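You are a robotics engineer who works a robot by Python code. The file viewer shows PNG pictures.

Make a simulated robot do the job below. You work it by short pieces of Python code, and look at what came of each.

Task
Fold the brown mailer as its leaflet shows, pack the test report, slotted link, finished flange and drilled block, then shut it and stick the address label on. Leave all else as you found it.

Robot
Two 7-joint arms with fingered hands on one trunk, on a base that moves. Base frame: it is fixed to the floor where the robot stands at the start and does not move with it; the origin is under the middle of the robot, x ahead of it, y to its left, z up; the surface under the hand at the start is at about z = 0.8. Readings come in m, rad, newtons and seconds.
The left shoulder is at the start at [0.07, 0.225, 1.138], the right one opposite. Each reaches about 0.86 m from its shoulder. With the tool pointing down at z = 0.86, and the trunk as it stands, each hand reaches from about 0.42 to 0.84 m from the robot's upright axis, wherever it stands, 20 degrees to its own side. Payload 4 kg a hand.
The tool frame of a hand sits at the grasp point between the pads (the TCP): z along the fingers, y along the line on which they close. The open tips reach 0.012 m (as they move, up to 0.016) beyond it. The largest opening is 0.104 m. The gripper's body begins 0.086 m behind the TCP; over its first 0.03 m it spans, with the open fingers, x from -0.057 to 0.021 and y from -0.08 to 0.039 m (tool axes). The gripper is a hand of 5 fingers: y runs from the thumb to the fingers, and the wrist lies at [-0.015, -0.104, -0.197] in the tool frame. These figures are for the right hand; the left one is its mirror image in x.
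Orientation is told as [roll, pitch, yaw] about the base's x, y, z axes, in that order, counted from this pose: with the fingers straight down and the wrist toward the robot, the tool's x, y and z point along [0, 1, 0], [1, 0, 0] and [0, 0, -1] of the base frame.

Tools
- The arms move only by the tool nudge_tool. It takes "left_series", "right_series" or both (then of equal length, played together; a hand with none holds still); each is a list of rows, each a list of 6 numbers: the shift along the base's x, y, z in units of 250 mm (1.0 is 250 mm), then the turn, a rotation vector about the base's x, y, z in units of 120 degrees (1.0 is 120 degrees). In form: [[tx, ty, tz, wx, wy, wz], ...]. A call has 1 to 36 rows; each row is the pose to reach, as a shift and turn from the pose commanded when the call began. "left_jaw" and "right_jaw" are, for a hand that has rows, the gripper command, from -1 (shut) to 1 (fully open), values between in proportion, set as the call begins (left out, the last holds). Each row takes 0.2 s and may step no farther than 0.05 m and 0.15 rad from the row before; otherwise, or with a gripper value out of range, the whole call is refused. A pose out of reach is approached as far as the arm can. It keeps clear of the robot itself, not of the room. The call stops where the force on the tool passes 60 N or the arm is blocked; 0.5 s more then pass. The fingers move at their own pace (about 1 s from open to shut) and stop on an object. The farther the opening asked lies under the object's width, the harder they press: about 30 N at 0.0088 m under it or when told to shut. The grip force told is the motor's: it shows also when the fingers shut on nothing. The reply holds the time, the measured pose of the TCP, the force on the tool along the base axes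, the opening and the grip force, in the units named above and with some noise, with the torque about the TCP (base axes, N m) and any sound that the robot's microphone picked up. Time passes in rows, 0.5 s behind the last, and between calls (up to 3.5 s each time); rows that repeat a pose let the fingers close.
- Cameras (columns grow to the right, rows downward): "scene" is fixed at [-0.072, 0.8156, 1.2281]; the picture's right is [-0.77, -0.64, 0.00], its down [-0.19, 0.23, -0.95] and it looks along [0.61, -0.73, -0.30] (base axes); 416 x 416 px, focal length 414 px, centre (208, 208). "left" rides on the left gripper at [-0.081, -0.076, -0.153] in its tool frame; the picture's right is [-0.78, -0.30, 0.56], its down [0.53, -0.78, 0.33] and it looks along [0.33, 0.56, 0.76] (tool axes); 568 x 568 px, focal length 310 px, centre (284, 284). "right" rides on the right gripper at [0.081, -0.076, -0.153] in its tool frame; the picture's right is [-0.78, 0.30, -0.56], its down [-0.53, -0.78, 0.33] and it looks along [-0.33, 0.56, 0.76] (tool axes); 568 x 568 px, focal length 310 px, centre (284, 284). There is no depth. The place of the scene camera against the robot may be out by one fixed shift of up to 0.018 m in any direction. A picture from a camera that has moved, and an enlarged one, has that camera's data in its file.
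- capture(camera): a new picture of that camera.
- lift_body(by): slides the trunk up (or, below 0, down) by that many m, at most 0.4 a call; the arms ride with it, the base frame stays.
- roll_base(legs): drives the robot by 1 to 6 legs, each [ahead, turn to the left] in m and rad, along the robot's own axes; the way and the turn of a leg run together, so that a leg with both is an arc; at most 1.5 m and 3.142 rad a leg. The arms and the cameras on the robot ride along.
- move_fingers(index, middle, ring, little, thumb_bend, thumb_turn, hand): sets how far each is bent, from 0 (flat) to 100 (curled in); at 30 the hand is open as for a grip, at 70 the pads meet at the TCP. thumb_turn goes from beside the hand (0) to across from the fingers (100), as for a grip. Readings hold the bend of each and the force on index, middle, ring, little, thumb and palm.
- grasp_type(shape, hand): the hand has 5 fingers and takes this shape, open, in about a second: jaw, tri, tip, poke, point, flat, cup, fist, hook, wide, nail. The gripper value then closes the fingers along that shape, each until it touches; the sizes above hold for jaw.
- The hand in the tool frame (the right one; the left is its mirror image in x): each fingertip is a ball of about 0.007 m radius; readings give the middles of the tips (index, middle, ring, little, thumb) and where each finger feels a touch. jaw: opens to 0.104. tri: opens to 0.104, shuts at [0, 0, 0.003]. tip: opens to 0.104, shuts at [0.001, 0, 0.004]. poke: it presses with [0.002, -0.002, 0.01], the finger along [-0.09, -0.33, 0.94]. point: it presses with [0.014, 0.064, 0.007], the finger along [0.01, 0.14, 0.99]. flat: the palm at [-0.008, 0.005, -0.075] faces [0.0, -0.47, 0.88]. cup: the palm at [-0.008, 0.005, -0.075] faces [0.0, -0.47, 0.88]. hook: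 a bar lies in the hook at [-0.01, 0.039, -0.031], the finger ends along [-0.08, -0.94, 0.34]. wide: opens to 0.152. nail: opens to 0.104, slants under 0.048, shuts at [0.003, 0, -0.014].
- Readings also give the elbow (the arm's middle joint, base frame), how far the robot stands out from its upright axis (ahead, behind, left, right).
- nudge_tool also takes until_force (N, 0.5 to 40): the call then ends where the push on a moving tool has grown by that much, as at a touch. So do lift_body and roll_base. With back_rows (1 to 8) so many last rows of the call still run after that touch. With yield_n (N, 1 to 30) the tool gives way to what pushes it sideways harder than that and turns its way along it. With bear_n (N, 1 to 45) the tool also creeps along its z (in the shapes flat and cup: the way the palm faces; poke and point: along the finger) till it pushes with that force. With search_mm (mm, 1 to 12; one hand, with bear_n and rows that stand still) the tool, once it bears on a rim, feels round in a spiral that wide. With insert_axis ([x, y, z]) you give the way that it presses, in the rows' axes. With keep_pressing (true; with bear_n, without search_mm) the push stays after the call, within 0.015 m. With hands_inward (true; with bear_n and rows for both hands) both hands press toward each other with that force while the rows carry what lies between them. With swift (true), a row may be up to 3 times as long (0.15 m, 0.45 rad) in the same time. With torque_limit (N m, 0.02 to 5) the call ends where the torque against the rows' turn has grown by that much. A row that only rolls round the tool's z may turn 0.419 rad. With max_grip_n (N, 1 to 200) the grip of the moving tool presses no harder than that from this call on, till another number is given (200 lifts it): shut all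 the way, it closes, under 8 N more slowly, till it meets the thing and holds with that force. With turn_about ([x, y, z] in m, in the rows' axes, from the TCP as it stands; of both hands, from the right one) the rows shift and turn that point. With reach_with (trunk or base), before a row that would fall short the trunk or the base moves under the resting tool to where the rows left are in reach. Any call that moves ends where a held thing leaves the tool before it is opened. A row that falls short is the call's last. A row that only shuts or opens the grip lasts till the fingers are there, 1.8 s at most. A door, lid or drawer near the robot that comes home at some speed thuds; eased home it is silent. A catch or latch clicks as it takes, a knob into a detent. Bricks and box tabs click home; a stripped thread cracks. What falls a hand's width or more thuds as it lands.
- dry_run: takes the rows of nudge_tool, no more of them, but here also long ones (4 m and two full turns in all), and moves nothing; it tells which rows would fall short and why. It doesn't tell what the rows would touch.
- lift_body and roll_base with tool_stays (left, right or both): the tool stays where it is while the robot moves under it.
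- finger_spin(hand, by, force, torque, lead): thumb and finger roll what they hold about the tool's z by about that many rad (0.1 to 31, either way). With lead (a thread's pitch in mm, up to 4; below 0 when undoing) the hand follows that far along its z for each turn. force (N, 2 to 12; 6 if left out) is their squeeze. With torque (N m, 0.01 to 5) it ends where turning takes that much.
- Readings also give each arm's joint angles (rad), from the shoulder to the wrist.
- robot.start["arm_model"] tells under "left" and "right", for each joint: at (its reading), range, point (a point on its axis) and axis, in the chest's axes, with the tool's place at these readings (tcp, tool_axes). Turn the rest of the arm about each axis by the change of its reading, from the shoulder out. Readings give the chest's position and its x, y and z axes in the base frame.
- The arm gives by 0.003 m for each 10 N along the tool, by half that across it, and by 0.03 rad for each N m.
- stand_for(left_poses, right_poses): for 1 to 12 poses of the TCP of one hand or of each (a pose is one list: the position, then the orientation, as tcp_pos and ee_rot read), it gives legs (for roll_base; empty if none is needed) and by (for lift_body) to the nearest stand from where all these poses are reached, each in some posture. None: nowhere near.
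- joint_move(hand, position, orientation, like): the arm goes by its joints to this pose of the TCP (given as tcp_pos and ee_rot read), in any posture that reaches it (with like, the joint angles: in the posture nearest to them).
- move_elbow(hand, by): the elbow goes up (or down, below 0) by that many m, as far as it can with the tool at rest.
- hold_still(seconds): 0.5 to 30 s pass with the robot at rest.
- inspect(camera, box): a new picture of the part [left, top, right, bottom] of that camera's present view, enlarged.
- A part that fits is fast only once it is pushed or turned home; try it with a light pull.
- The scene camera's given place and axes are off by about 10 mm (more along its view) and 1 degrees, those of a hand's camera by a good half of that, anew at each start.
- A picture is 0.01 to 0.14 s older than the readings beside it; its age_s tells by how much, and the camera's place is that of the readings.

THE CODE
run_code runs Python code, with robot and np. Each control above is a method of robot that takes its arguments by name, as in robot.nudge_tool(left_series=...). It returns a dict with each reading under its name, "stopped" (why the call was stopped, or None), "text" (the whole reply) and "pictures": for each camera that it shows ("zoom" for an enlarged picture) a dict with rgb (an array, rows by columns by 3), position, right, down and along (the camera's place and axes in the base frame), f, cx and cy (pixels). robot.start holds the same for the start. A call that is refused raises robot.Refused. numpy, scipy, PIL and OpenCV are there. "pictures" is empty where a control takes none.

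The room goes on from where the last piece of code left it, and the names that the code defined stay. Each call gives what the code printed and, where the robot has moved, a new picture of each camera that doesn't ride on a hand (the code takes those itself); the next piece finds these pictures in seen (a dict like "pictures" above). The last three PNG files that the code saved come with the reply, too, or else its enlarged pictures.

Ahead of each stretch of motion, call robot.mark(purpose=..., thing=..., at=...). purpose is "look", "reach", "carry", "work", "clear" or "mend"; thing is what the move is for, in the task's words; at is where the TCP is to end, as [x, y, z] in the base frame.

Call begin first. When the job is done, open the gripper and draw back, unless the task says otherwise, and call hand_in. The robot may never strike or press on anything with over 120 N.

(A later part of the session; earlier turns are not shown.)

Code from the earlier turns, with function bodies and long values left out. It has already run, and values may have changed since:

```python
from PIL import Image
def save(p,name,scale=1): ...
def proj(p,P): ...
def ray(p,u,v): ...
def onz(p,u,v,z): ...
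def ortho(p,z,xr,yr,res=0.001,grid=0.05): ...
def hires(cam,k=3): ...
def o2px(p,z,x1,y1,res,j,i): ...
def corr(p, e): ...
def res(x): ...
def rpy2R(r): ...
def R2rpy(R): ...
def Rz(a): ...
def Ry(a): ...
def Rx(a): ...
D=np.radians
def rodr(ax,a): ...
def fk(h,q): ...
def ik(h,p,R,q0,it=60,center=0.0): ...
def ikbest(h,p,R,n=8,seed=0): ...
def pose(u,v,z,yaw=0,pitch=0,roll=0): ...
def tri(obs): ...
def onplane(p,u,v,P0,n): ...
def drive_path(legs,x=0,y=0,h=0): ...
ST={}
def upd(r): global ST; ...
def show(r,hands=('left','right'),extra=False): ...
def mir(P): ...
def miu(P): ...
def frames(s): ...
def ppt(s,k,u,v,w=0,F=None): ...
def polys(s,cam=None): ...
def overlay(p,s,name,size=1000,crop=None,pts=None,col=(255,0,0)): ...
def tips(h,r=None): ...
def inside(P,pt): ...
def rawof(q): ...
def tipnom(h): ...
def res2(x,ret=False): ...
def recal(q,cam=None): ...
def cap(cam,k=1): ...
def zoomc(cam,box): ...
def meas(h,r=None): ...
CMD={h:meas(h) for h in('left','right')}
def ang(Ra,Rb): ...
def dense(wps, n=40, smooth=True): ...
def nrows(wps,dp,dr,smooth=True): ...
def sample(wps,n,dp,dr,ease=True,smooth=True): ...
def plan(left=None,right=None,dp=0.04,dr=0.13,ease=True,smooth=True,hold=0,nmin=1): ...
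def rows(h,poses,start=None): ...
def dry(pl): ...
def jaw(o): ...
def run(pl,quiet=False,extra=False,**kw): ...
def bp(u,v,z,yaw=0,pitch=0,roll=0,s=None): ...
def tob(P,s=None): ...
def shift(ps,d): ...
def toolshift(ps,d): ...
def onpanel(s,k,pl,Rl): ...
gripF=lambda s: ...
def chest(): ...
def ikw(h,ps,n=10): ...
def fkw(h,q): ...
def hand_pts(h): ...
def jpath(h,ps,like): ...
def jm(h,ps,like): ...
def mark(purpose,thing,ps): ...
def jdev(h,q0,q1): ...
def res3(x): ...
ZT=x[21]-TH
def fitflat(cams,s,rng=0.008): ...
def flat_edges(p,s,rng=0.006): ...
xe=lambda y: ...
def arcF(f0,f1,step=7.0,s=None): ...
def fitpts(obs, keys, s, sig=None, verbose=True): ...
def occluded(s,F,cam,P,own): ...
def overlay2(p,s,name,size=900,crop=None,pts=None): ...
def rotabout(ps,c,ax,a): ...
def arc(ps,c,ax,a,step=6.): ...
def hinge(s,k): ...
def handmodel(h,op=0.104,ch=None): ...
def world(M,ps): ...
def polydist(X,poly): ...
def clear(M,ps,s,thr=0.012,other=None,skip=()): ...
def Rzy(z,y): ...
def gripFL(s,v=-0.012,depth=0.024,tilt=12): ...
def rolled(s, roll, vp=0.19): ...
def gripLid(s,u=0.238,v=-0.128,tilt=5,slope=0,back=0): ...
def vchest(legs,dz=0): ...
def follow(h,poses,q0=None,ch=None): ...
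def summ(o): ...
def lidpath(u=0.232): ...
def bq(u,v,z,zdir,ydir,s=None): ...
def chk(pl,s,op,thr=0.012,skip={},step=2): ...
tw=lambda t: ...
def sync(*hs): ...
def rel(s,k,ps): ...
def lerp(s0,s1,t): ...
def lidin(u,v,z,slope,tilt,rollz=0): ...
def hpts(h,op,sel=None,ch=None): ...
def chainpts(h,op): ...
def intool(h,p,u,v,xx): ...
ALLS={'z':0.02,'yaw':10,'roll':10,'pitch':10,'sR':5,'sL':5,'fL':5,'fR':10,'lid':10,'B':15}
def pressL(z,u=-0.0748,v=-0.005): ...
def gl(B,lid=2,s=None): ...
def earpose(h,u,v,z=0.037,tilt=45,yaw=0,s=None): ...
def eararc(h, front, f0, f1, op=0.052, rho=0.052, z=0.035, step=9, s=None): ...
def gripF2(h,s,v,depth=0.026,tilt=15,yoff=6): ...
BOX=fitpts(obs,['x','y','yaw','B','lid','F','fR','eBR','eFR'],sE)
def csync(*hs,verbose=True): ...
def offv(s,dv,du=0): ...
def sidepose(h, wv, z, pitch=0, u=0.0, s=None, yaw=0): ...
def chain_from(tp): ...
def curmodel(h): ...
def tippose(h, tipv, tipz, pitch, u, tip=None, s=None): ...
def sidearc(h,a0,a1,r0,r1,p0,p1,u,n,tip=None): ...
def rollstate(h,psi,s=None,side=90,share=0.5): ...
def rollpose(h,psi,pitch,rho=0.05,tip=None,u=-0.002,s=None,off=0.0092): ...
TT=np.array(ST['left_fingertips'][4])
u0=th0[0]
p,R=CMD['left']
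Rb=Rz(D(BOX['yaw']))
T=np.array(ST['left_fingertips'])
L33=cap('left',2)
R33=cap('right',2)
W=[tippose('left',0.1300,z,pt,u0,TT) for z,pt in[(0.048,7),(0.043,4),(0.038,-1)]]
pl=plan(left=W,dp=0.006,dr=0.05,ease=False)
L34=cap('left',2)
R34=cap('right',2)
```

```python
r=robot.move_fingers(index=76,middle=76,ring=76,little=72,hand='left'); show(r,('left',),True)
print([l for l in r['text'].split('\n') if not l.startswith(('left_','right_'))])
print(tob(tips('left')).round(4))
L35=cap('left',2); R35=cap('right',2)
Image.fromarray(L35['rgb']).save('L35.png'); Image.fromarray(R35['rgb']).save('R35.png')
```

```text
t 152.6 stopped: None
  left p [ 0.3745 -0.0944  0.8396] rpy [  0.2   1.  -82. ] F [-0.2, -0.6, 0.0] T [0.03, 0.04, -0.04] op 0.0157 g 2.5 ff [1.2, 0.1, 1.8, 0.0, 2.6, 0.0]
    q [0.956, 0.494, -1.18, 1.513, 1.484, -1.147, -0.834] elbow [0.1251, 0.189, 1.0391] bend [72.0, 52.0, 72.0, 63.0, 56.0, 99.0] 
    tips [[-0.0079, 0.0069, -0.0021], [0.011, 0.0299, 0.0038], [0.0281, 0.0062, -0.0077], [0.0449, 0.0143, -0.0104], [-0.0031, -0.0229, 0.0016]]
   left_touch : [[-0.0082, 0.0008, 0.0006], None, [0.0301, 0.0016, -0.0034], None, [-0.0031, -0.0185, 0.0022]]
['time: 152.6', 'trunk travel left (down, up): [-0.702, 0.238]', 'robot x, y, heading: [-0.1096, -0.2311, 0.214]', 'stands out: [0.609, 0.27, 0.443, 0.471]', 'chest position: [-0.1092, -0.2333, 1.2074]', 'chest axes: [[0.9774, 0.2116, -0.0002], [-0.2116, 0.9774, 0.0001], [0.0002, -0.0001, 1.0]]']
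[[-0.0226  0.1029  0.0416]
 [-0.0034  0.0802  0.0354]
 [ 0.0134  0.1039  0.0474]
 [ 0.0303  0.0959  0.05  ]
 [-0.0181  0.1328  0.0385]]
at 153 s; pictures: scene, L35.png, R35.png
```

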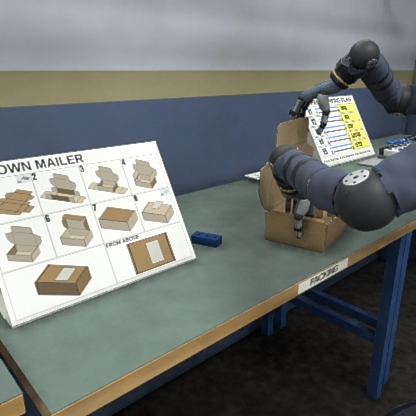

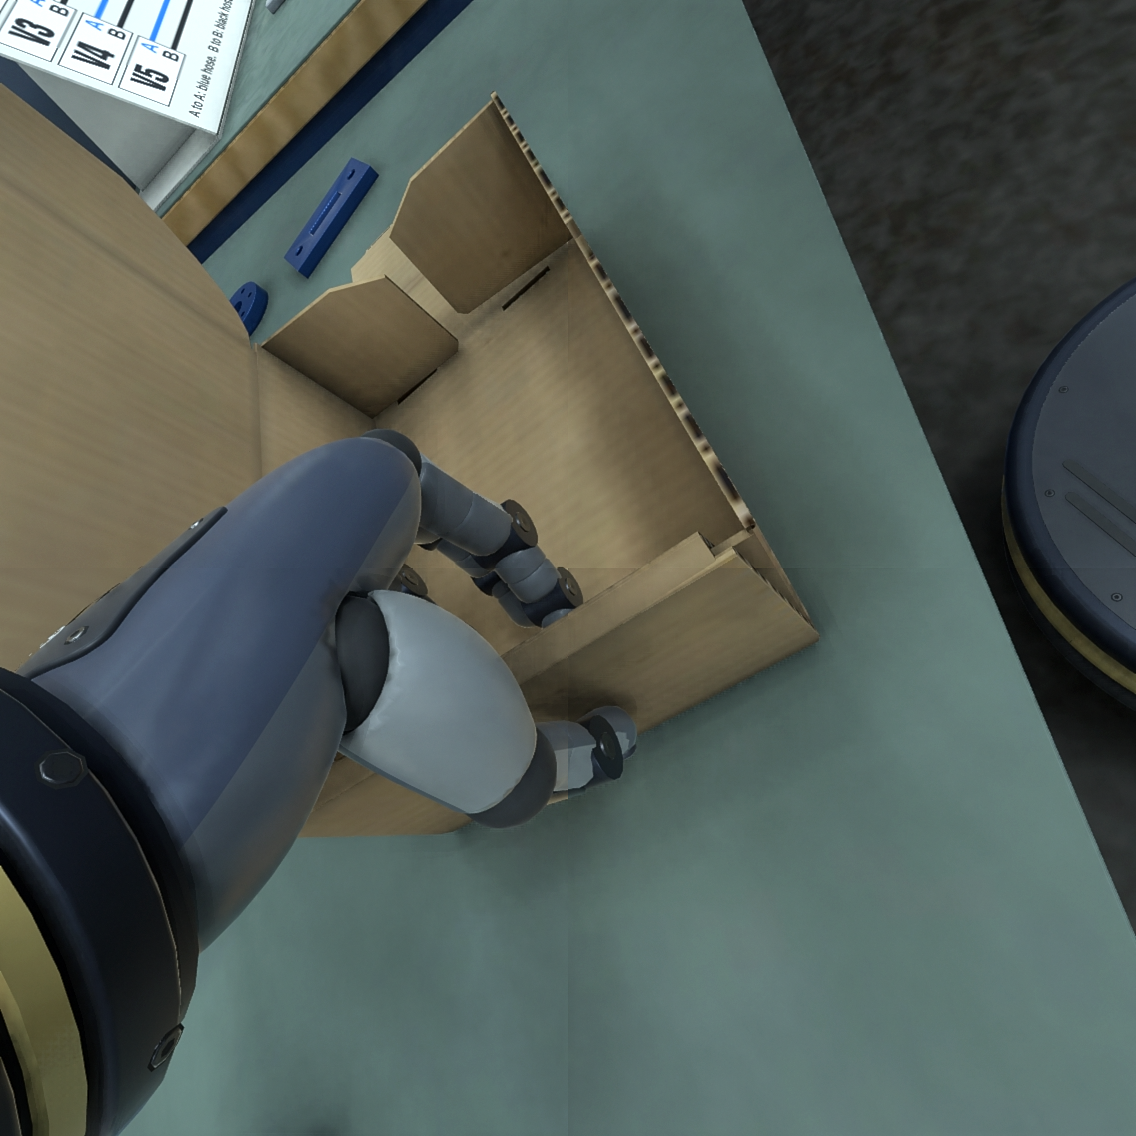

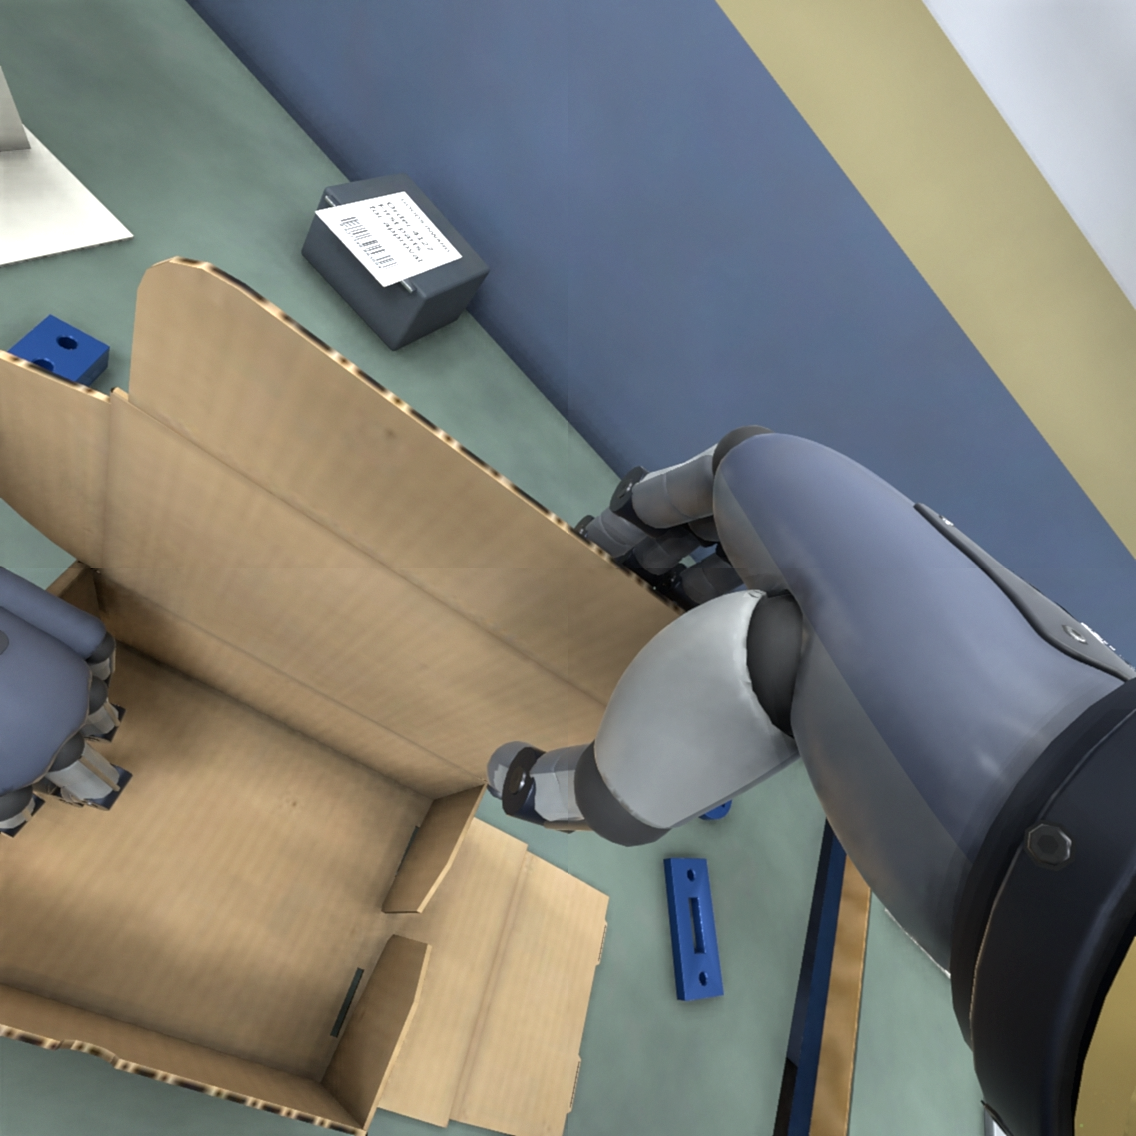

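```python
r=robot.move_fingers(index=86,middle=86,ring=86,hand='left'); show(r,('left',),True)
print([l for l in r['text'].split('\n') if not l.startswith(('left_','right_','chest','trunk','stands','robot x'))])
print(tob(tips('left')).round(4))
L36=cap('left',2); R36=cap('right',2)
Image.fromarray(L36['rgb']).save('L36.png'); Image.fromarray(R36['rgb']).save('R36.png')
```

```text
t 154.0 stopped: None
  left p [ 0.3746 -0.0943  0.8397] rpy [  0.2   1.1 -82. ] F [-0.5, -1.2, -0.2] T [0.11, 0.04, -0.07] op 0.008 g 6.3 ff [1.7, 2.7, 2.4, 0.0, 6.1, 0.1]
    q [0.958, 0.494, -1.18, 1.513, 1.484, -1.148, -0.834] elbow [0.1262, 0.1902, 1.0417] bend [77.0, 78.0, 77.0, 72.0, 55.0, 99.0] 
    tips [[-0.0047, -0.0071, -0.0078], [0.0099, -0.0053, -0.0131], [0.0258, -0.0062, -0.0133], [0.0399, 0.0053, -0.0137], [-0.003, -0.0275, 0.0023]]
   left_touch : [[-0.0039, -0.0114, -0.0079], [0.0133, -0.0109, -0.008], [0.0232, -0.0107, -0.0111], None, [-0.0029, -0.021, 0.0023]]
['time: 154.0']
[[-0.0194  0.1169  0.0477]
 [-0.0048  0.1151  0.053 ]
 [ 0.0111  0.1162  0.0533]
 [ 0.0253  0.1048  0.0535]
 [-0.0179  0.1375  0.038 ]]
at 154 s; pictures: scene, L36.png, R36.png
```

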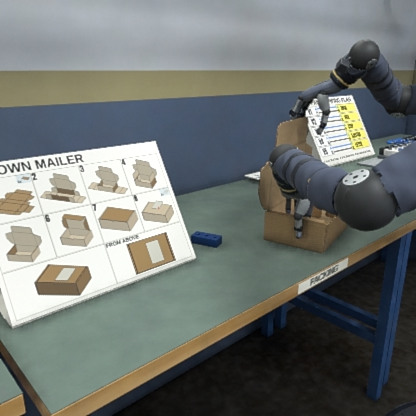

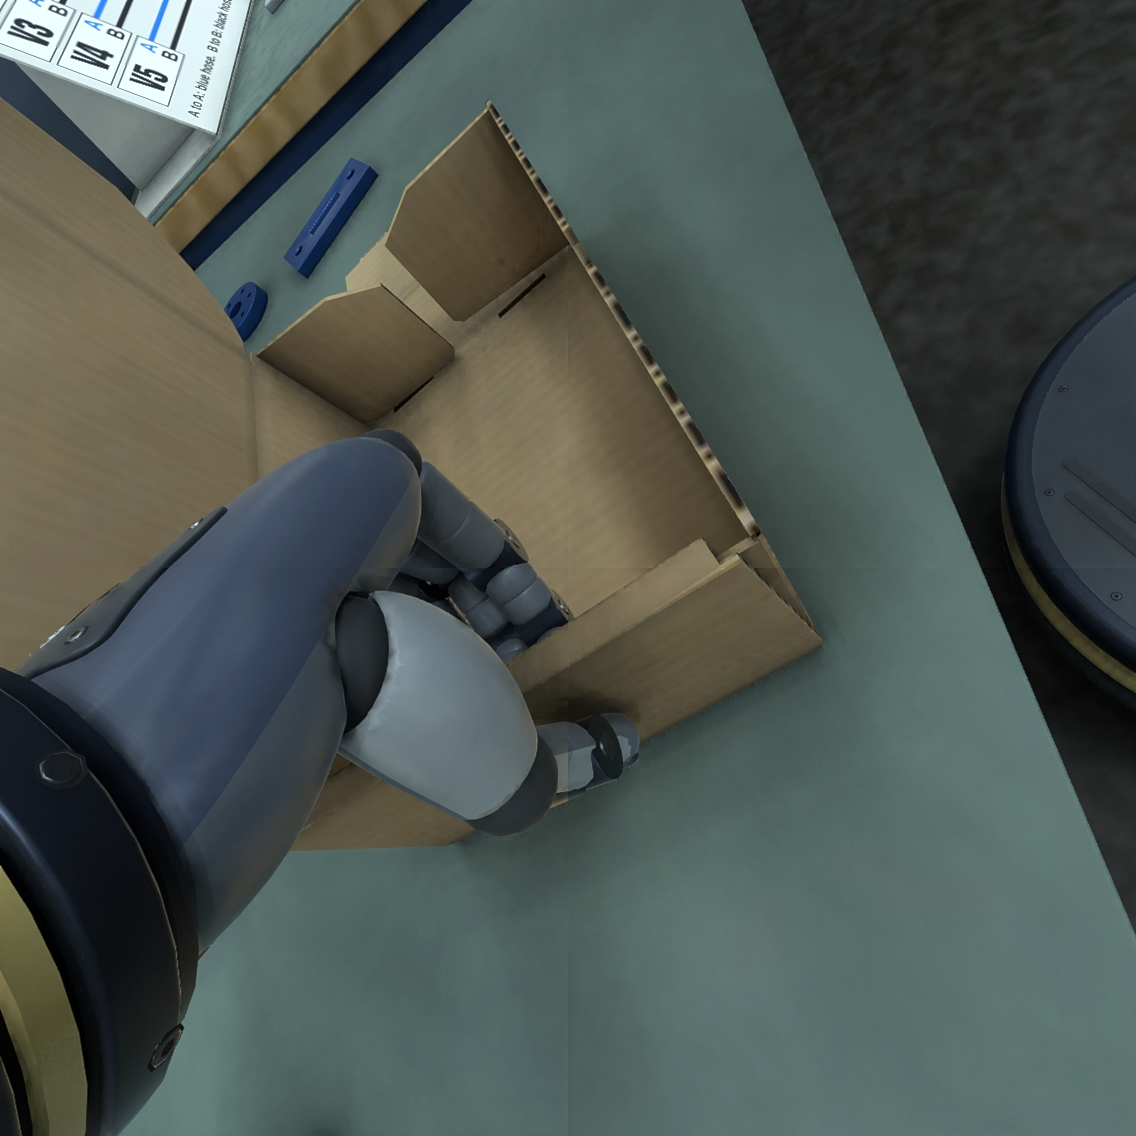

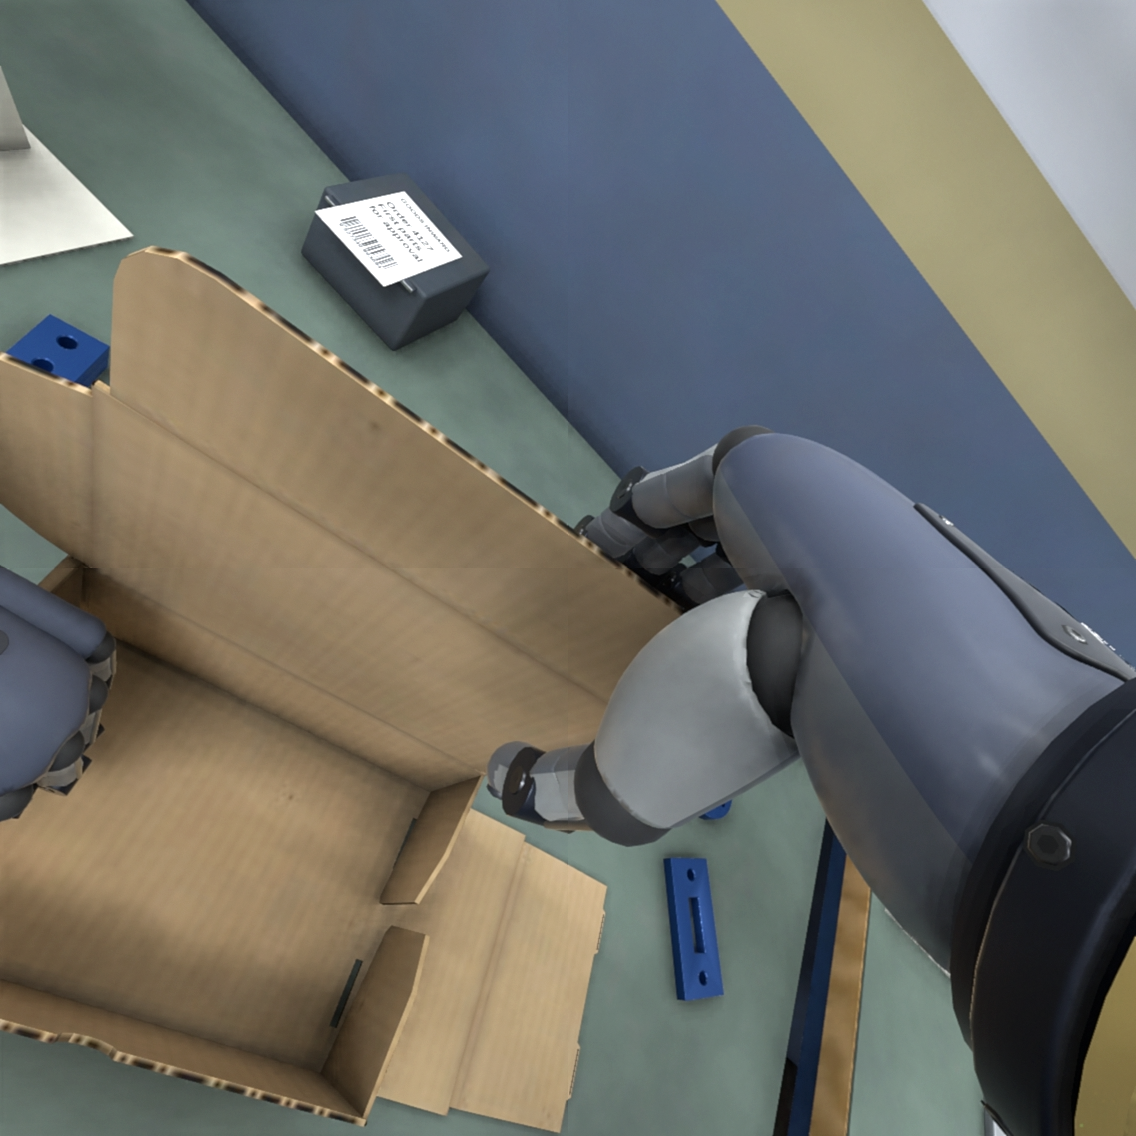

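```python
print(r['text'])
Za=zoomc('left',[320,240,430,350]); Image.fromarray(Za['rgb']).save('Za.png')
Zb=zoomc('right',[0,260,80,340]); Image.fromarray(Zb['rgb']).save('Zb.png')
Zc=zoomc('scene',[255,185,345,275]); Image.fromarray(Zc['rgb']).save('Zc.png')
```

```text
time: 154.0
left_tcp_pos: [0.3746, -0.0943, 0.8397]
left_ee_rot: [0.003, 0.019, -1.432]
left_ft_force: [-0.5, -1.2, -0.2]
left_mean force: [-0.24, -0.27, 0.42]
left_ft_torque: [0.11, 0.04, -0.07]
left_opening: 0.008
left_gripper_force: 6.3
left_shape: fingers
left_bend: [77.0, 78.0, 77.0, 72.0, 55.0, 99.0]
left_finger forces: [1.7, 2.7, 2.4, 0.0, 6.1, 0.1]
left_fingertips: [[-0.0047, -0.0071, -0.0078], [0.0099, -0.0053, -0.0131], [0.0258, -0.0062, -0.0133], [0.0399, 0.0053, -0.0137], [-0.003, -0.0275, 0.0023]]
left_touch: [[-0.0039, -0.0114, -0.0079], [0.0133, -0.0109, -0.008], [0.0232, -0.0107, -0.0111], -, [-0.0029, -0.021, 0.0023]]
left_joint angles: [0.958, 0.494, -1.18, 1.513, 1.484, -1.148, -0.834]
left_elbow: [0.1262, 0.1902, 1.0417]
right_tcp_pos: [0.4474, -0.2314, 1.0788]
right_ee_rot: [0.0, -0.099, 0.128]
right_ft_force: [0.0, -0.1, -0.1]
right_mean force: [0.16, 0.35, 0.04]
right_ft_torque: [-0.03, 0.01, -0.03]
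right_opening: 0.0492
right_gripper_force: 0.0
right_shape: jaw
right_bend: [50.0, 51.0, 51.0, 51.0, 51.0, 100.0]
right_finger forces: [0.3, 0.2, 0.1, 0.1, 0.0, 0.0]
right_fingertips: [[0.0063, 0.0324, 0.0041], [-0.0109, 0.0328, 0.0038], [-0.0268, 0.0332, 0.0005], [-0.044, 0.0349, -0.0119], [-0.0001, -0.0331, 0.0034]]
right_joint angles: [1.299, 0.597, -1.058, 2.035, 0.756, -1.798, 1.201]
right_elbow: [0.3139, -0.5479, 1.1406]
trunk travel left (down, up): [-0.702, 0.238]
robot x, y, heading: [-0.1096, -0.2311, 0.214]
stands out: [0.609, 0.27, 0.443, 0.471]
chest position: [-0.1092, -0.2332, 1.2074]
chest axes: [[0.9774, 0.2116, -0.0002], [-0.2116, 0.9774, 0.0001], [0.0002, -0.0001, 1.0]]
at 154 s; pictures: Za.png, Zb.png, Zc.png
```

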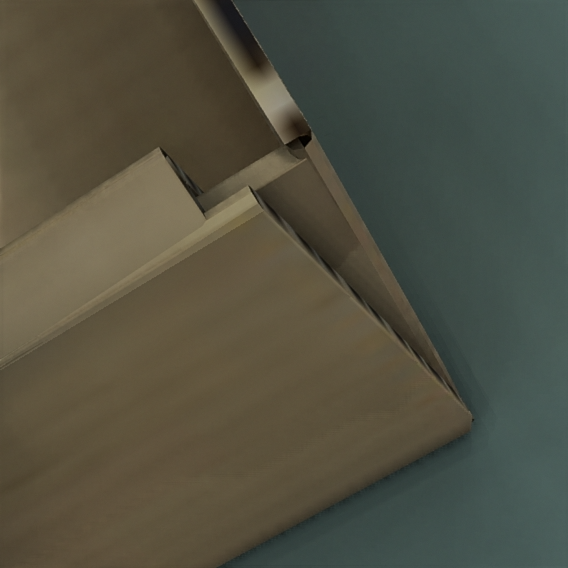

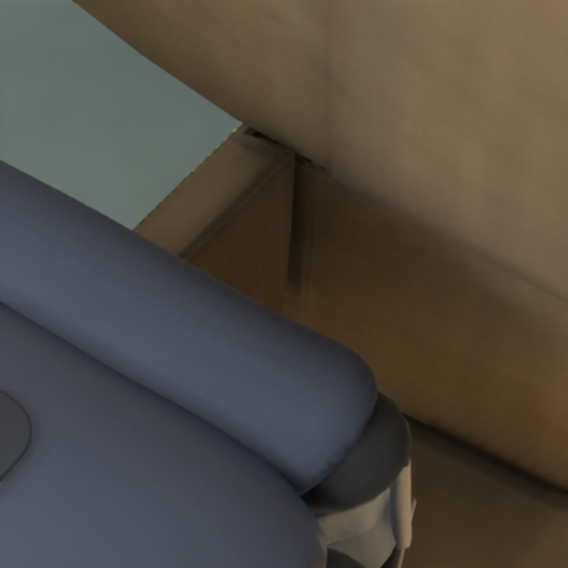

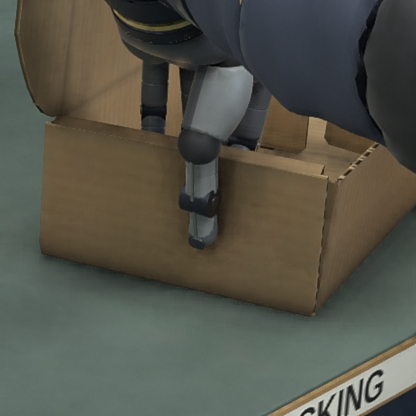

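```python
csync('left')
W=[shift(CMD['left'],[0,0,-0.012])]
pl=plan(left=W,dp=0.004,dr=0.05,ease=False)
print(len(pl['left']))
r=run(pl,until_force=16,extra=True)
print(tob(tips('left')).round(4))
Za=zoomc('left',[320,230,430,340]); Image.fromarray(Za['rgb']).save('Za.png')
R37=cap('right',2);Image.fromarray(R37['rgb']).save('R37.png')
Zc=zoomc('scene',[255,185,345,275]); Image.fromarray(Zc['rgb']).save('Zc.png')
```

```text
cmd-meas left [ 0.1 -0.5  0.8] [0.  0.2 0.1]
4
  err left [ 1.2 -1.2  6.1] 0.6
t 155.3 stopped: None
  left p [ 0.3759 -0.096   0.8346] rpy [  0.4   1.4 -82.3] F [1.8, -2.6, 8.7] T [0.36, 0.08, -0.17] op 0.0096 g 11.6 ff [1.8, 7.1, 3.4, 0.0, 9.9, 0.0]
    q [0.951, 0.485, -1.185, 1.499, 1.475, -1.141, -0.846] elbow [0.1271, 0.1894, 1.0363] bend [79.0, 81.0, 80.0, 72.0, 55.0, 98.0] 
    tips [[-0.0048, -0.0108, -0.0117], [0.0087, -0.0102, -0.0188], [0.0257, -0.0123, -0.02], [0.0399, 0.0053, -0.0137], [-0.0039, -0.0296, 0.0032]]
   left_touch : [[-0.0061, -0.0165, -0.012], [0.0129, -0.0172, -0.0142], [0.0219, -0.0182, -0.0156], None, [-0.0027, -0.0246, 0.0017]]
   right_touch : [None, None, [-0.028, 0.0273, 0.0], None, None]
   left joints allow a turn about the tool's z of : [2.269, -2.443]
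  >> ["left joints allow a turn about the tool's z of: [2.269, -2.443]"]
[[-0.0185  0.1186  0.0466]
 [-0.005   0.1179  0.0538]
 [ 0.012   0.12    0.0552]
 [ 0.0263  0.1027  0.0485]
 [-0.0176  0.1378  0.0322]]
at 155 s; pictures: scene, Za.png, R37.png, Zc.png
```

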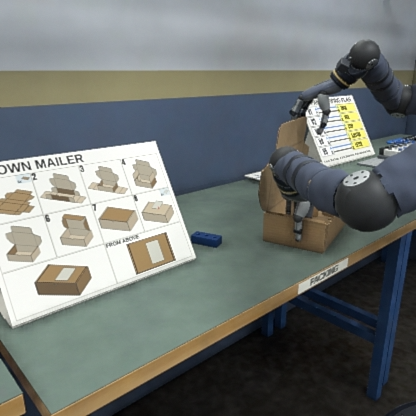

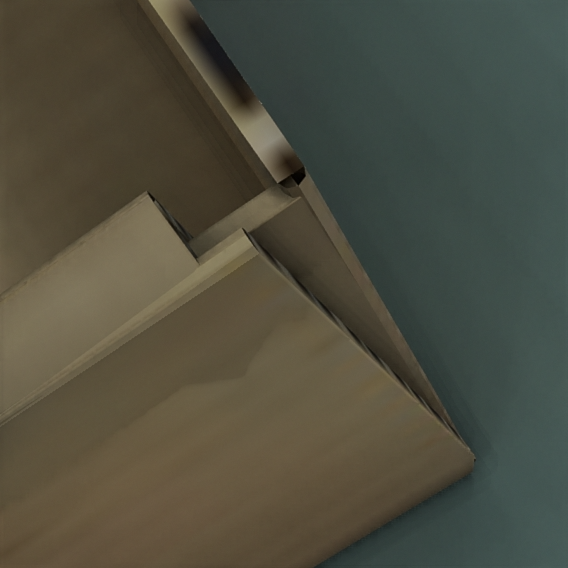

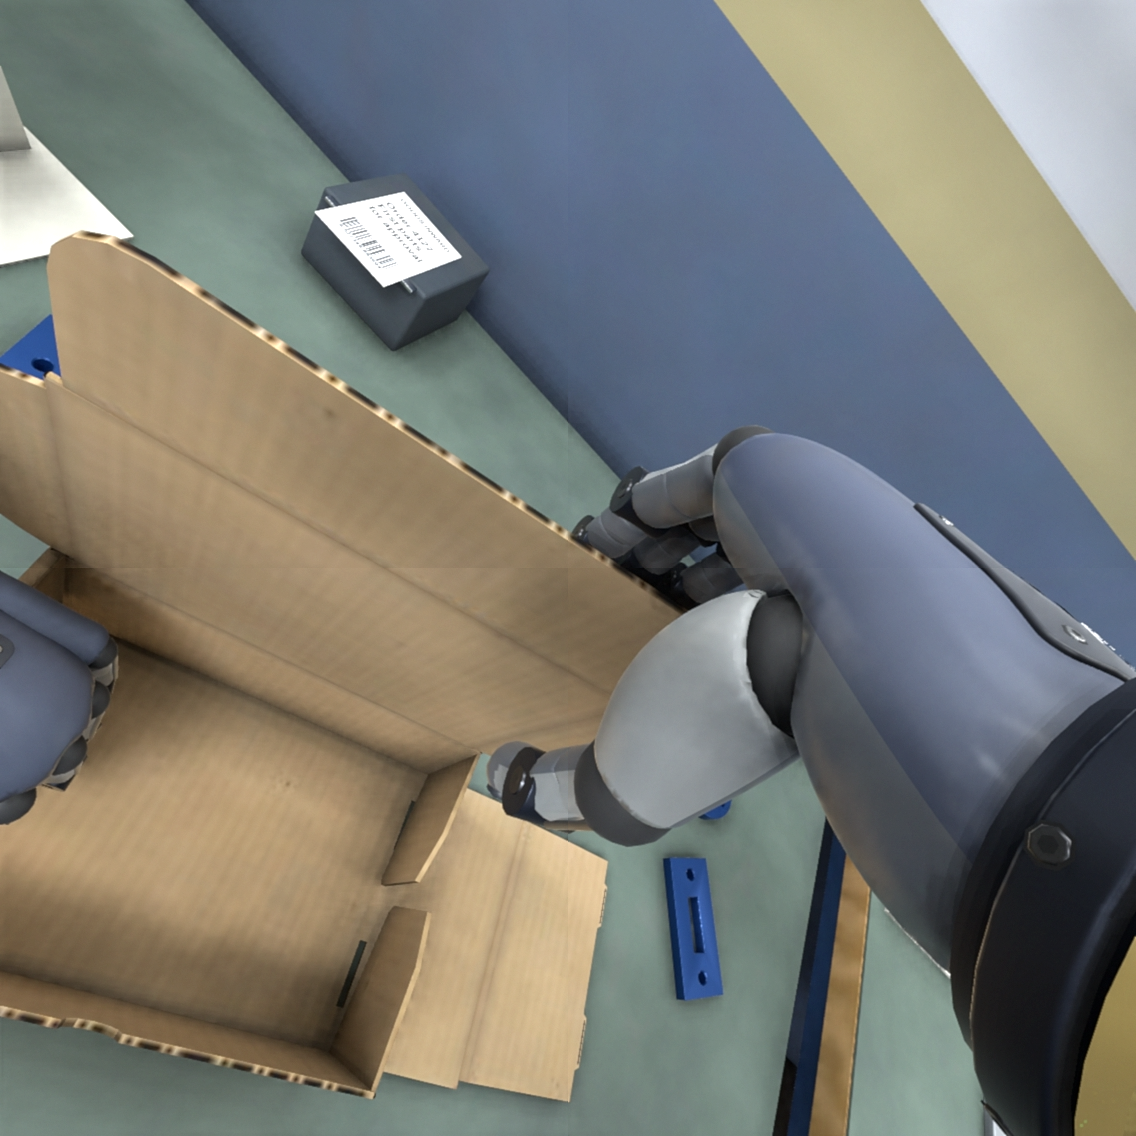

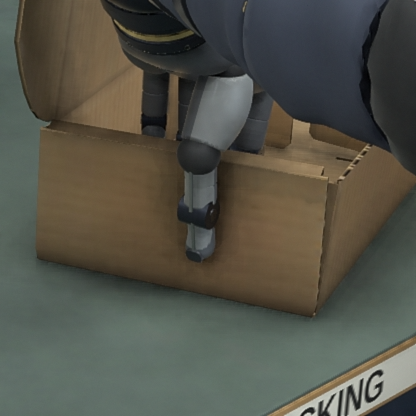

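```python
csync('left')
G=bp(-0.012,0.1235,0.023,-90,0,0)
mark('mend','brown mailer: left inner side wall',G)
p0=CMD['left'][0]
mid=(np.r_[(p0[:2]*0.3+G[0][:2]*0.7),p0[2]+0.002],G[1])
pl=plan(left=[mid,G],dp=0.008,dr=0.05,ease=False)
pl['left']=[CMD['left']]+pl['left']
print(len(pl['left']))
r=run(pl,left_jaw=2*0.042/0.152-1,extra=True)
print(tob(tips('left')).round(4))
L38=cap('left',2); R38=cap('right',2)
Image.fromarray(L38['rgb']).save('L38.png'); Image.fromarray(R38['rgb']).save('R38.png')
```

```text
cmd-meas left [-1.3  1.8 -5.9] [ 0.1  0.3 -0.3]
4
  err left [2.  0.  1.6] 0.8
t 157.6 stopped: None
  left p [ 0.3774 -0.0805  0.8245] rpy [  0.   -0.5 -82. ] F [-0.2, -0.1, 0.7] T [-0.01, -0.02, -0.02] op 0.0348 g 0.0 ff [0.8, 0.0, 0.2, 0.0, 0.0, 0.0]
    q [0.92, 0.513, -1.161, 1.473, 1.515, -1.126, -0.918] elbow [0.1163, 0.1939, 1.0328] bend [59.0, 54.0, 59.0, 59.0, 59.0, 100.0] 
    tips [[-0.0059, 0.0222, 0.0042], [0.0107, 0.0275, 0.004], [0.0282, 0.0215, 0.0008], [0.0423, 0.0247, -0.0114], [-0.0003, -0.022, 0.0038]]
   left_touch : [[-0.0059, 0.0156, 0.006], None, None, None, None]
   left joints allow a turn about the tool's z of : [2.269, -2.443]
  >> ["left joints allow a turn about the tool's z of: [2.269, -2.443]"]
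[[-0.0157  0.101   0.0206]
 [ 0.0009  0.0959  0.0208]
 [ 0.0184  0.1021  0.024 ]
 [ 0.0325  0.0991  0.0362]
 [-0.0106  0.1453  0.0206]]
at 158 s; pictures: scene, L38.png, R38.png
```

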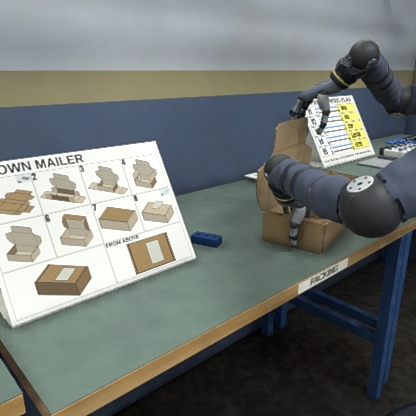

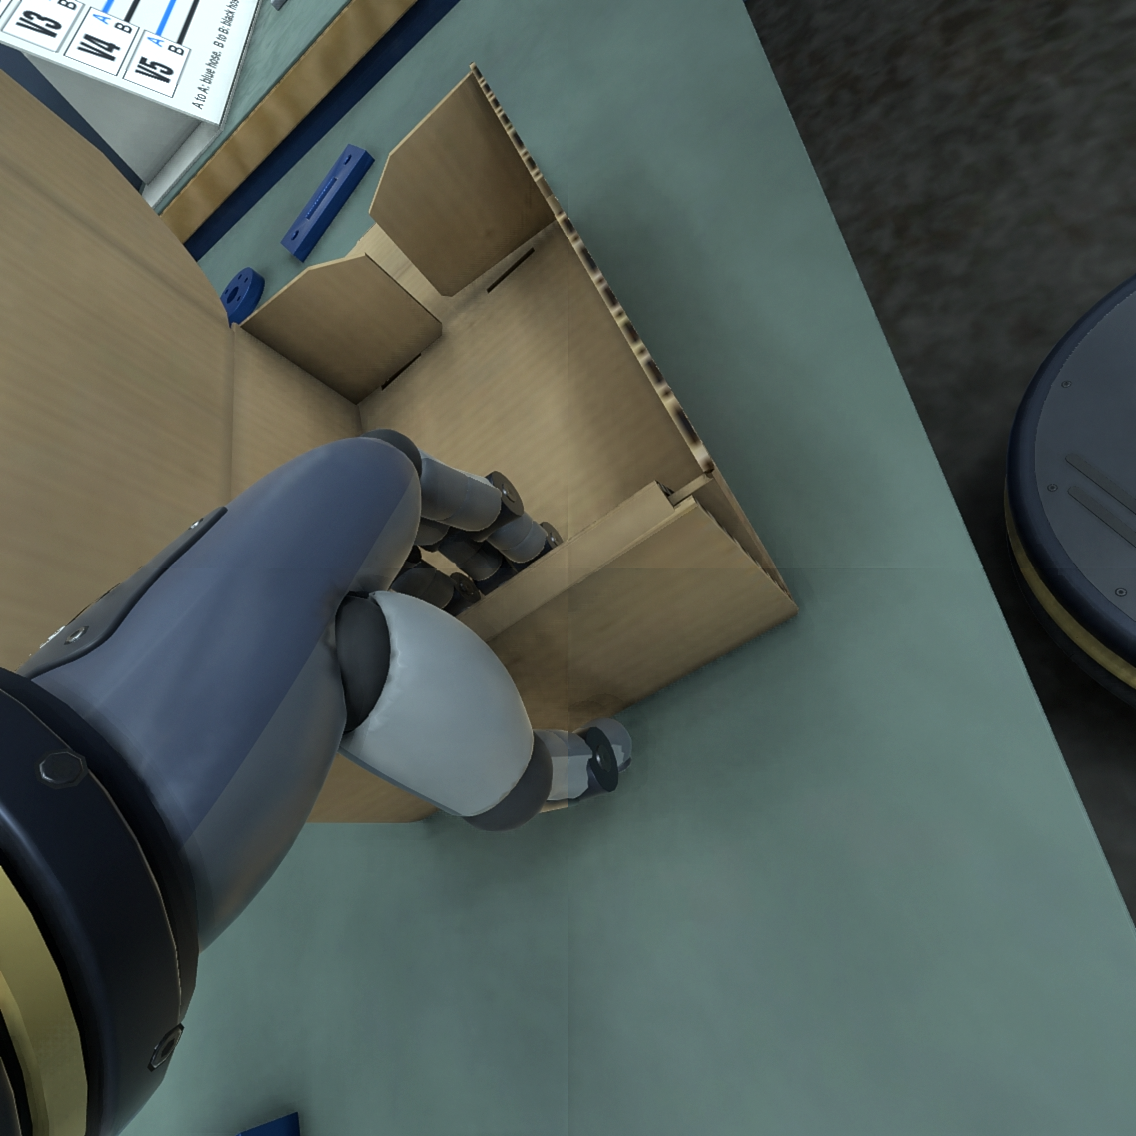

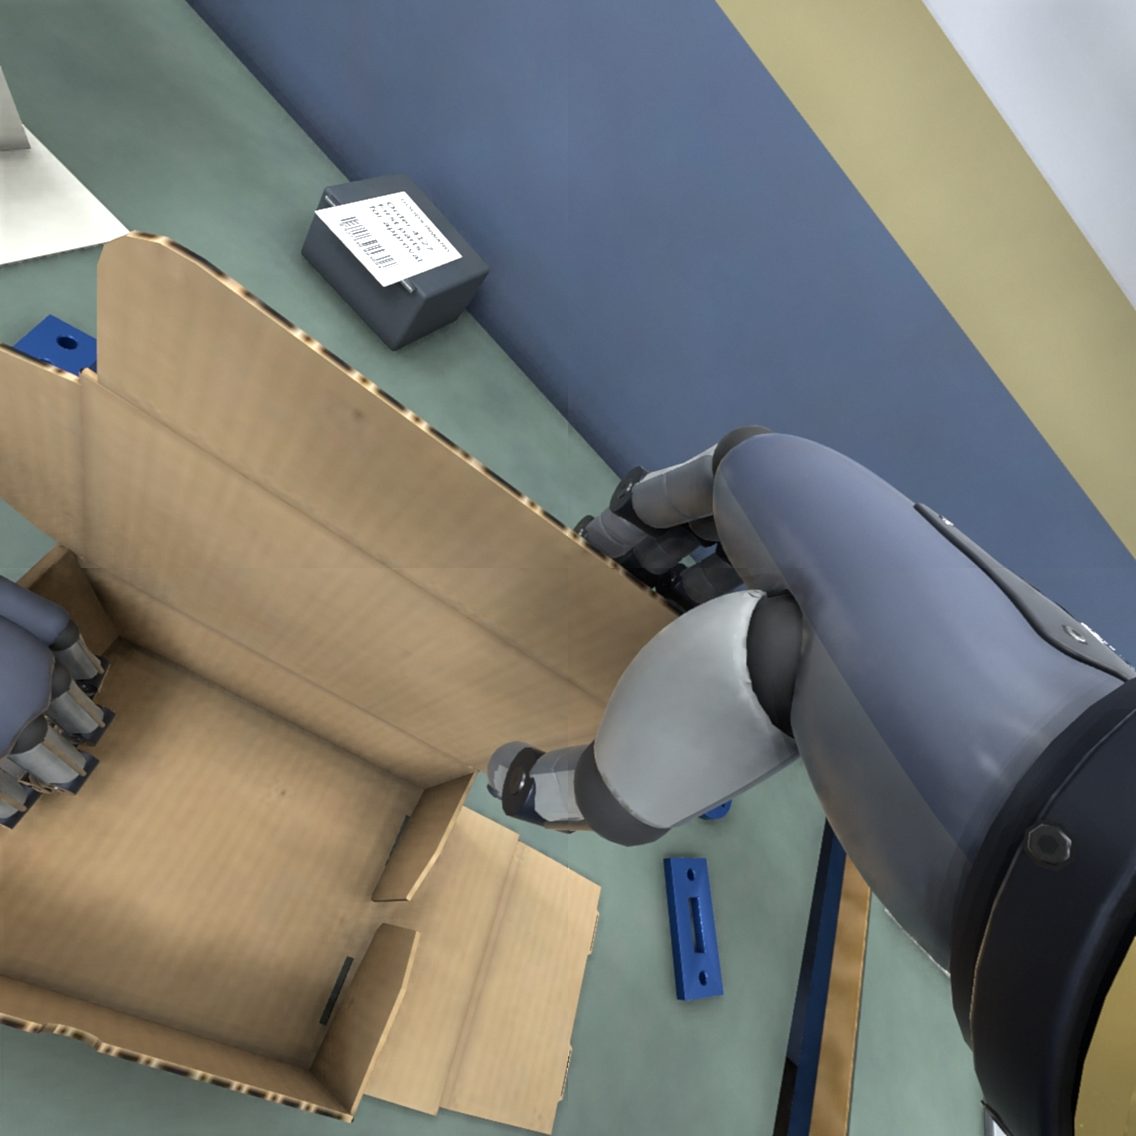

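```python
obs=[(L38,('sL',-0.0801,0.122,-0.0011),(797,610)),(L38,('sL',-0.0801,0.2013,0),(695,499)),
(L38,('base',-0.0256,-0.1165),(488,292)),(L38,('base',-0.0581,-0.1165),(533,250)),(L38,('base',0.0581,-0.1165),(383,388)),(L38,('base',0.0256,-0.1165),(420,355)),
(R38,('base',-0.0256,-0.1165),(350,958)),(R38,('base',-0.0581,-0.1165),(324,1023)),(R38,('iR',0.0732,-0.2839),(601,886)),(R38,('iR',-0.0732,-0.2839),(551,1134)),
(L38,('F',-0.1568,-0.1204),(474,66)),(L38,('F',-0.1568,0.1204),(710,470)),(R38,('F',-0.1568,-0.1204),(351,1119)),(L38,('pL',-0.0758,0.208,-0.0011),(656,482)),
(R38,('B',0.1568,-0.1204),(474,771)),(L38,('B',0.1568,-0.1204),(237,324))]
s38=fitpts(obs,['x','y','yaw','F','B','sL','pL'],dict(BOX,B=90,pL=70,iL=100),sig=ALLS)
print('shift in old box frame',tob([s38['x'],s38['y'],ZT]))
print(tob(tips('left'),s38).round(4), tob(meas('left')[0],s38))
q=overlay2(L38,s38,'o1.png',1000)
```

```text
{'x': 0.4051, 'y': -0.1903, 'yaw': 7.3, 'F': 85.1, 'B': 91.5, 'sL': 88.4, 'pL': 72.4} res mm [1.2 0.5 1.  1.1 1.9 0.8 0.2 1.1 0.5 0.6 2.2 0.7 1.8 0.2 3.1 1.8]
shift in old box frame [0.0033 0.0108 0.    ]
[[-0.0191  0.0902  0.0206]
 [-0.0025  0.085   0.0208]
 [ 0.015   0.0913  0.024 ]
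 [ 0.0291  0.0883  0.0362]
 [-0.014   0.1344  0.0206]] [-0.0135  0.1125  0.0246]
at 158 s; pictures: o1.png
```

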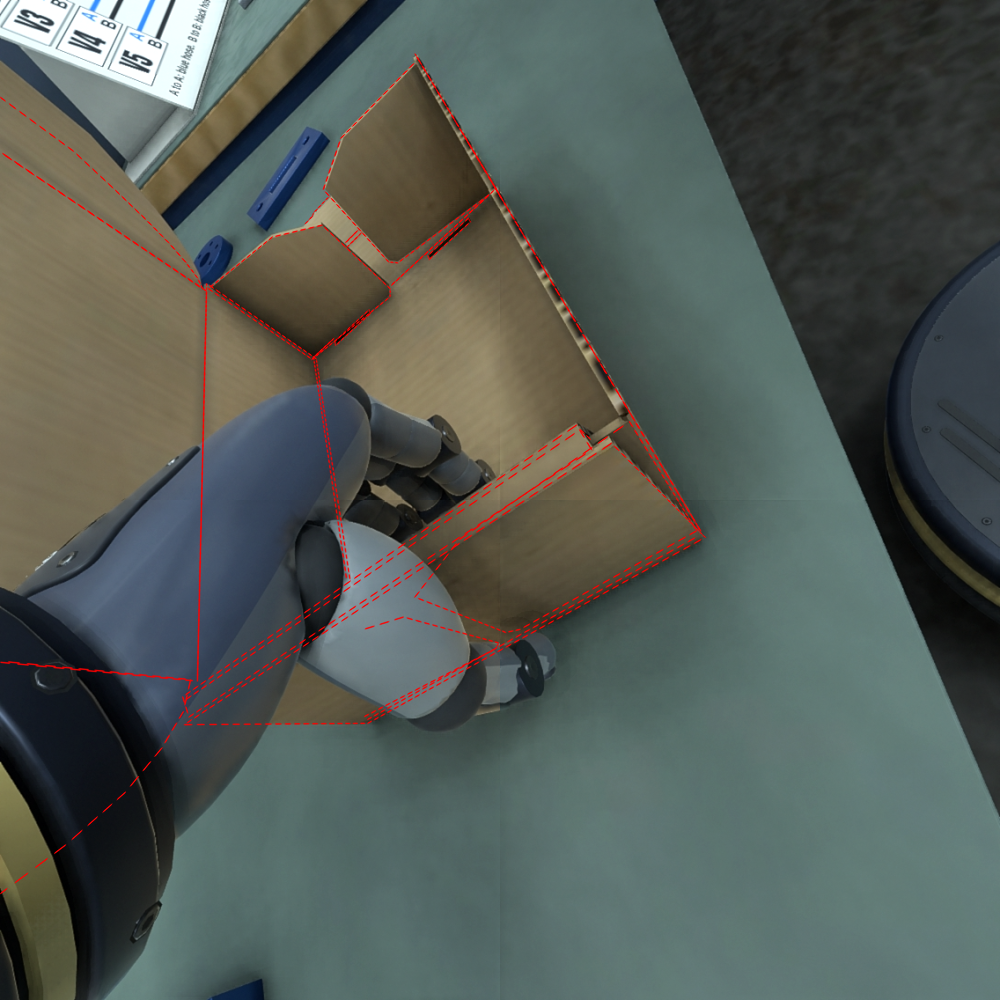

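```python
BOX.update({k:s38[k] for k in ['x','y','yaw','F','B','sL','pL']}); BOX['iL']=100
csync('left')
G=bp(-0.0135,0.1195,0.022,-90,0,0)
mark('work','brown mailer: left inner side wall',G)
pl=plan(left=[G],dp=0.005,dr=0.05,ease=False,hold=3)
r=run(pl,left_jaw=-1,max_grip_n=25,extra=True)
print(tob(tips('left')).round(4))
Za=zoomc('left',[300,210,410,320]); Image.fromarray(Za['rgb']).save('Za.png')
R39=cap('right',2);Image.fromarray(R39['rgb']).save('R39.png')
Zc=zoomc('scene',[255,185,345,275]); Image.fromarray(Zc['rgb']).save('Zc.png')
```

```text
cmd-meas left [-1.2 -2.3 -1.3] [ 0.3 -0.1 -1.4]
  err left [ 0.5  1.4 -0.4] 1.5
t 159.4 stopped: None
  left p [ 0.377  -0.0721  0.8215] rpy [ -0.3   0.  -81.1] F [-0.2, 0.2, 0.4] T [-0.05, 0.01, 0.01] op 0.0255 g 24.8 ff [8.9, 0.0, 0.0, 0.3, 9.4, 0.0]
    q [0.916, 0.525, -1.157, 1.466, 1.517, -1.129, -0.92] elbow [0.1138, 0.2006, 1.0325] bend [65.0, 62.0, 59.0, 60.0, 83.0, 100.0] 
    tips [[-0.0062, 0.0159, 0.0023], [0.0111, 0.0197, 0.0018], [0.0266, 0.0227, -0.0002], [0.0427, 0.0228, -0.0118], [-0.0013, -0.0032, -0.0033]]
   left_touch : [[-0.0066, 0.0126, 0.0017], None, None, [0.0496, 0.0157, -0.0674], [-0.001, 0.0033, -0.0017]]
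   left joints allow a turn about the tool's z of : [2.269, -2.443]
  >> ["left joints allow a turn about the tool's z of: [2.269, -2.443]"]
[[-0.0186  0.1048  0.0193]
 [-0.0012  0.1014  0.0197]
 [ 0.0144  0.0989  0.0217]
 [ 0.0306  0.0992  0.0332]
 [-0.0142  0.124   0.0249]]
at 159 s; pictures: scene, Za.png, R39.png, Zc.png
```

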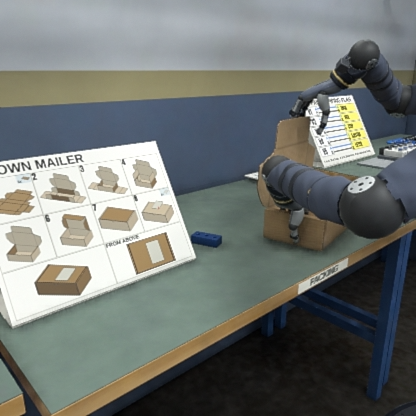

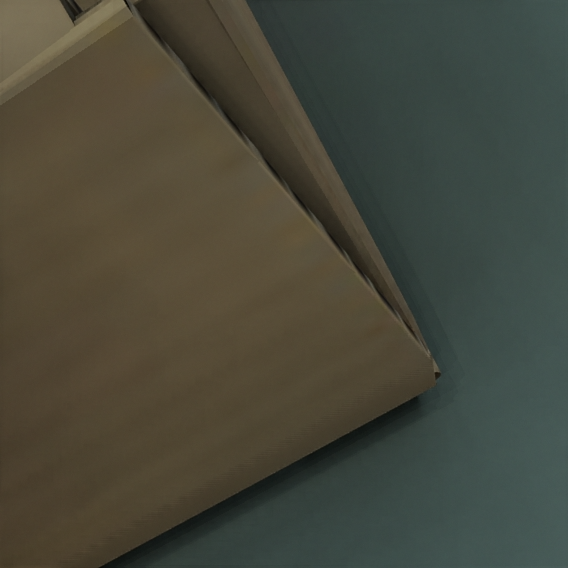

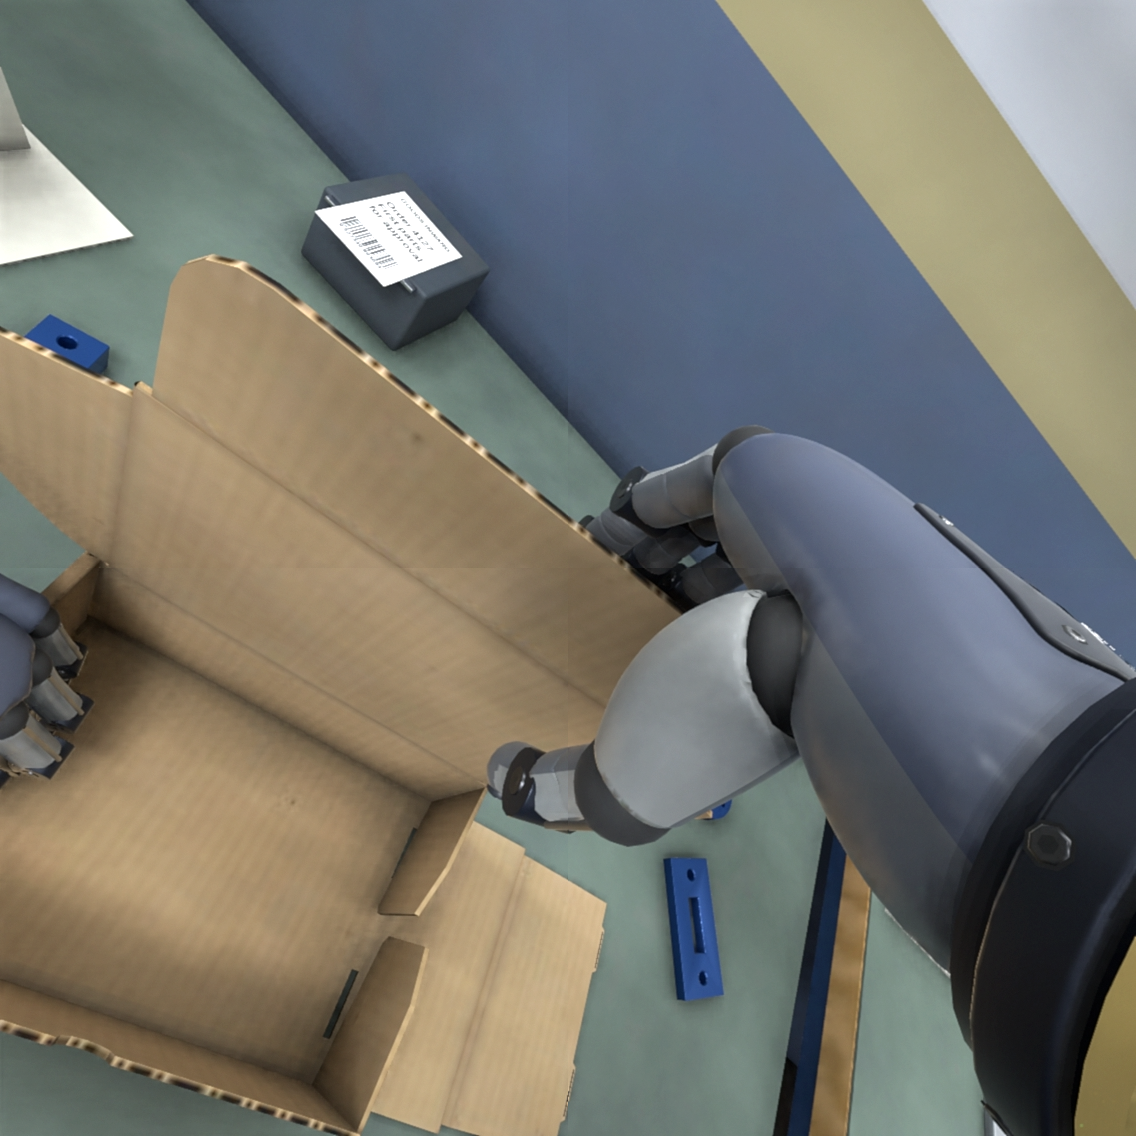

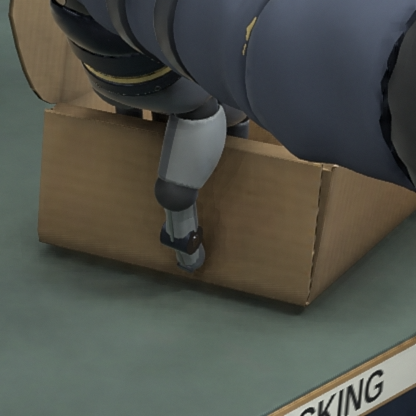

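```python
L39=cap('left',2);Image.fromarray(L39['rgb']).save('L39.png')
Za=zoomc('left',[270,170,370,270]); Image.fromarray(Za['rgb']).save('Za.png')
Zb=zoomc('right',[0,255,95,350]); Image.fromarray(Zb['rgb']).save('Zb.png')
```

```text
at 159 s; pictures: L39.png, Za.png, Zb.png
```

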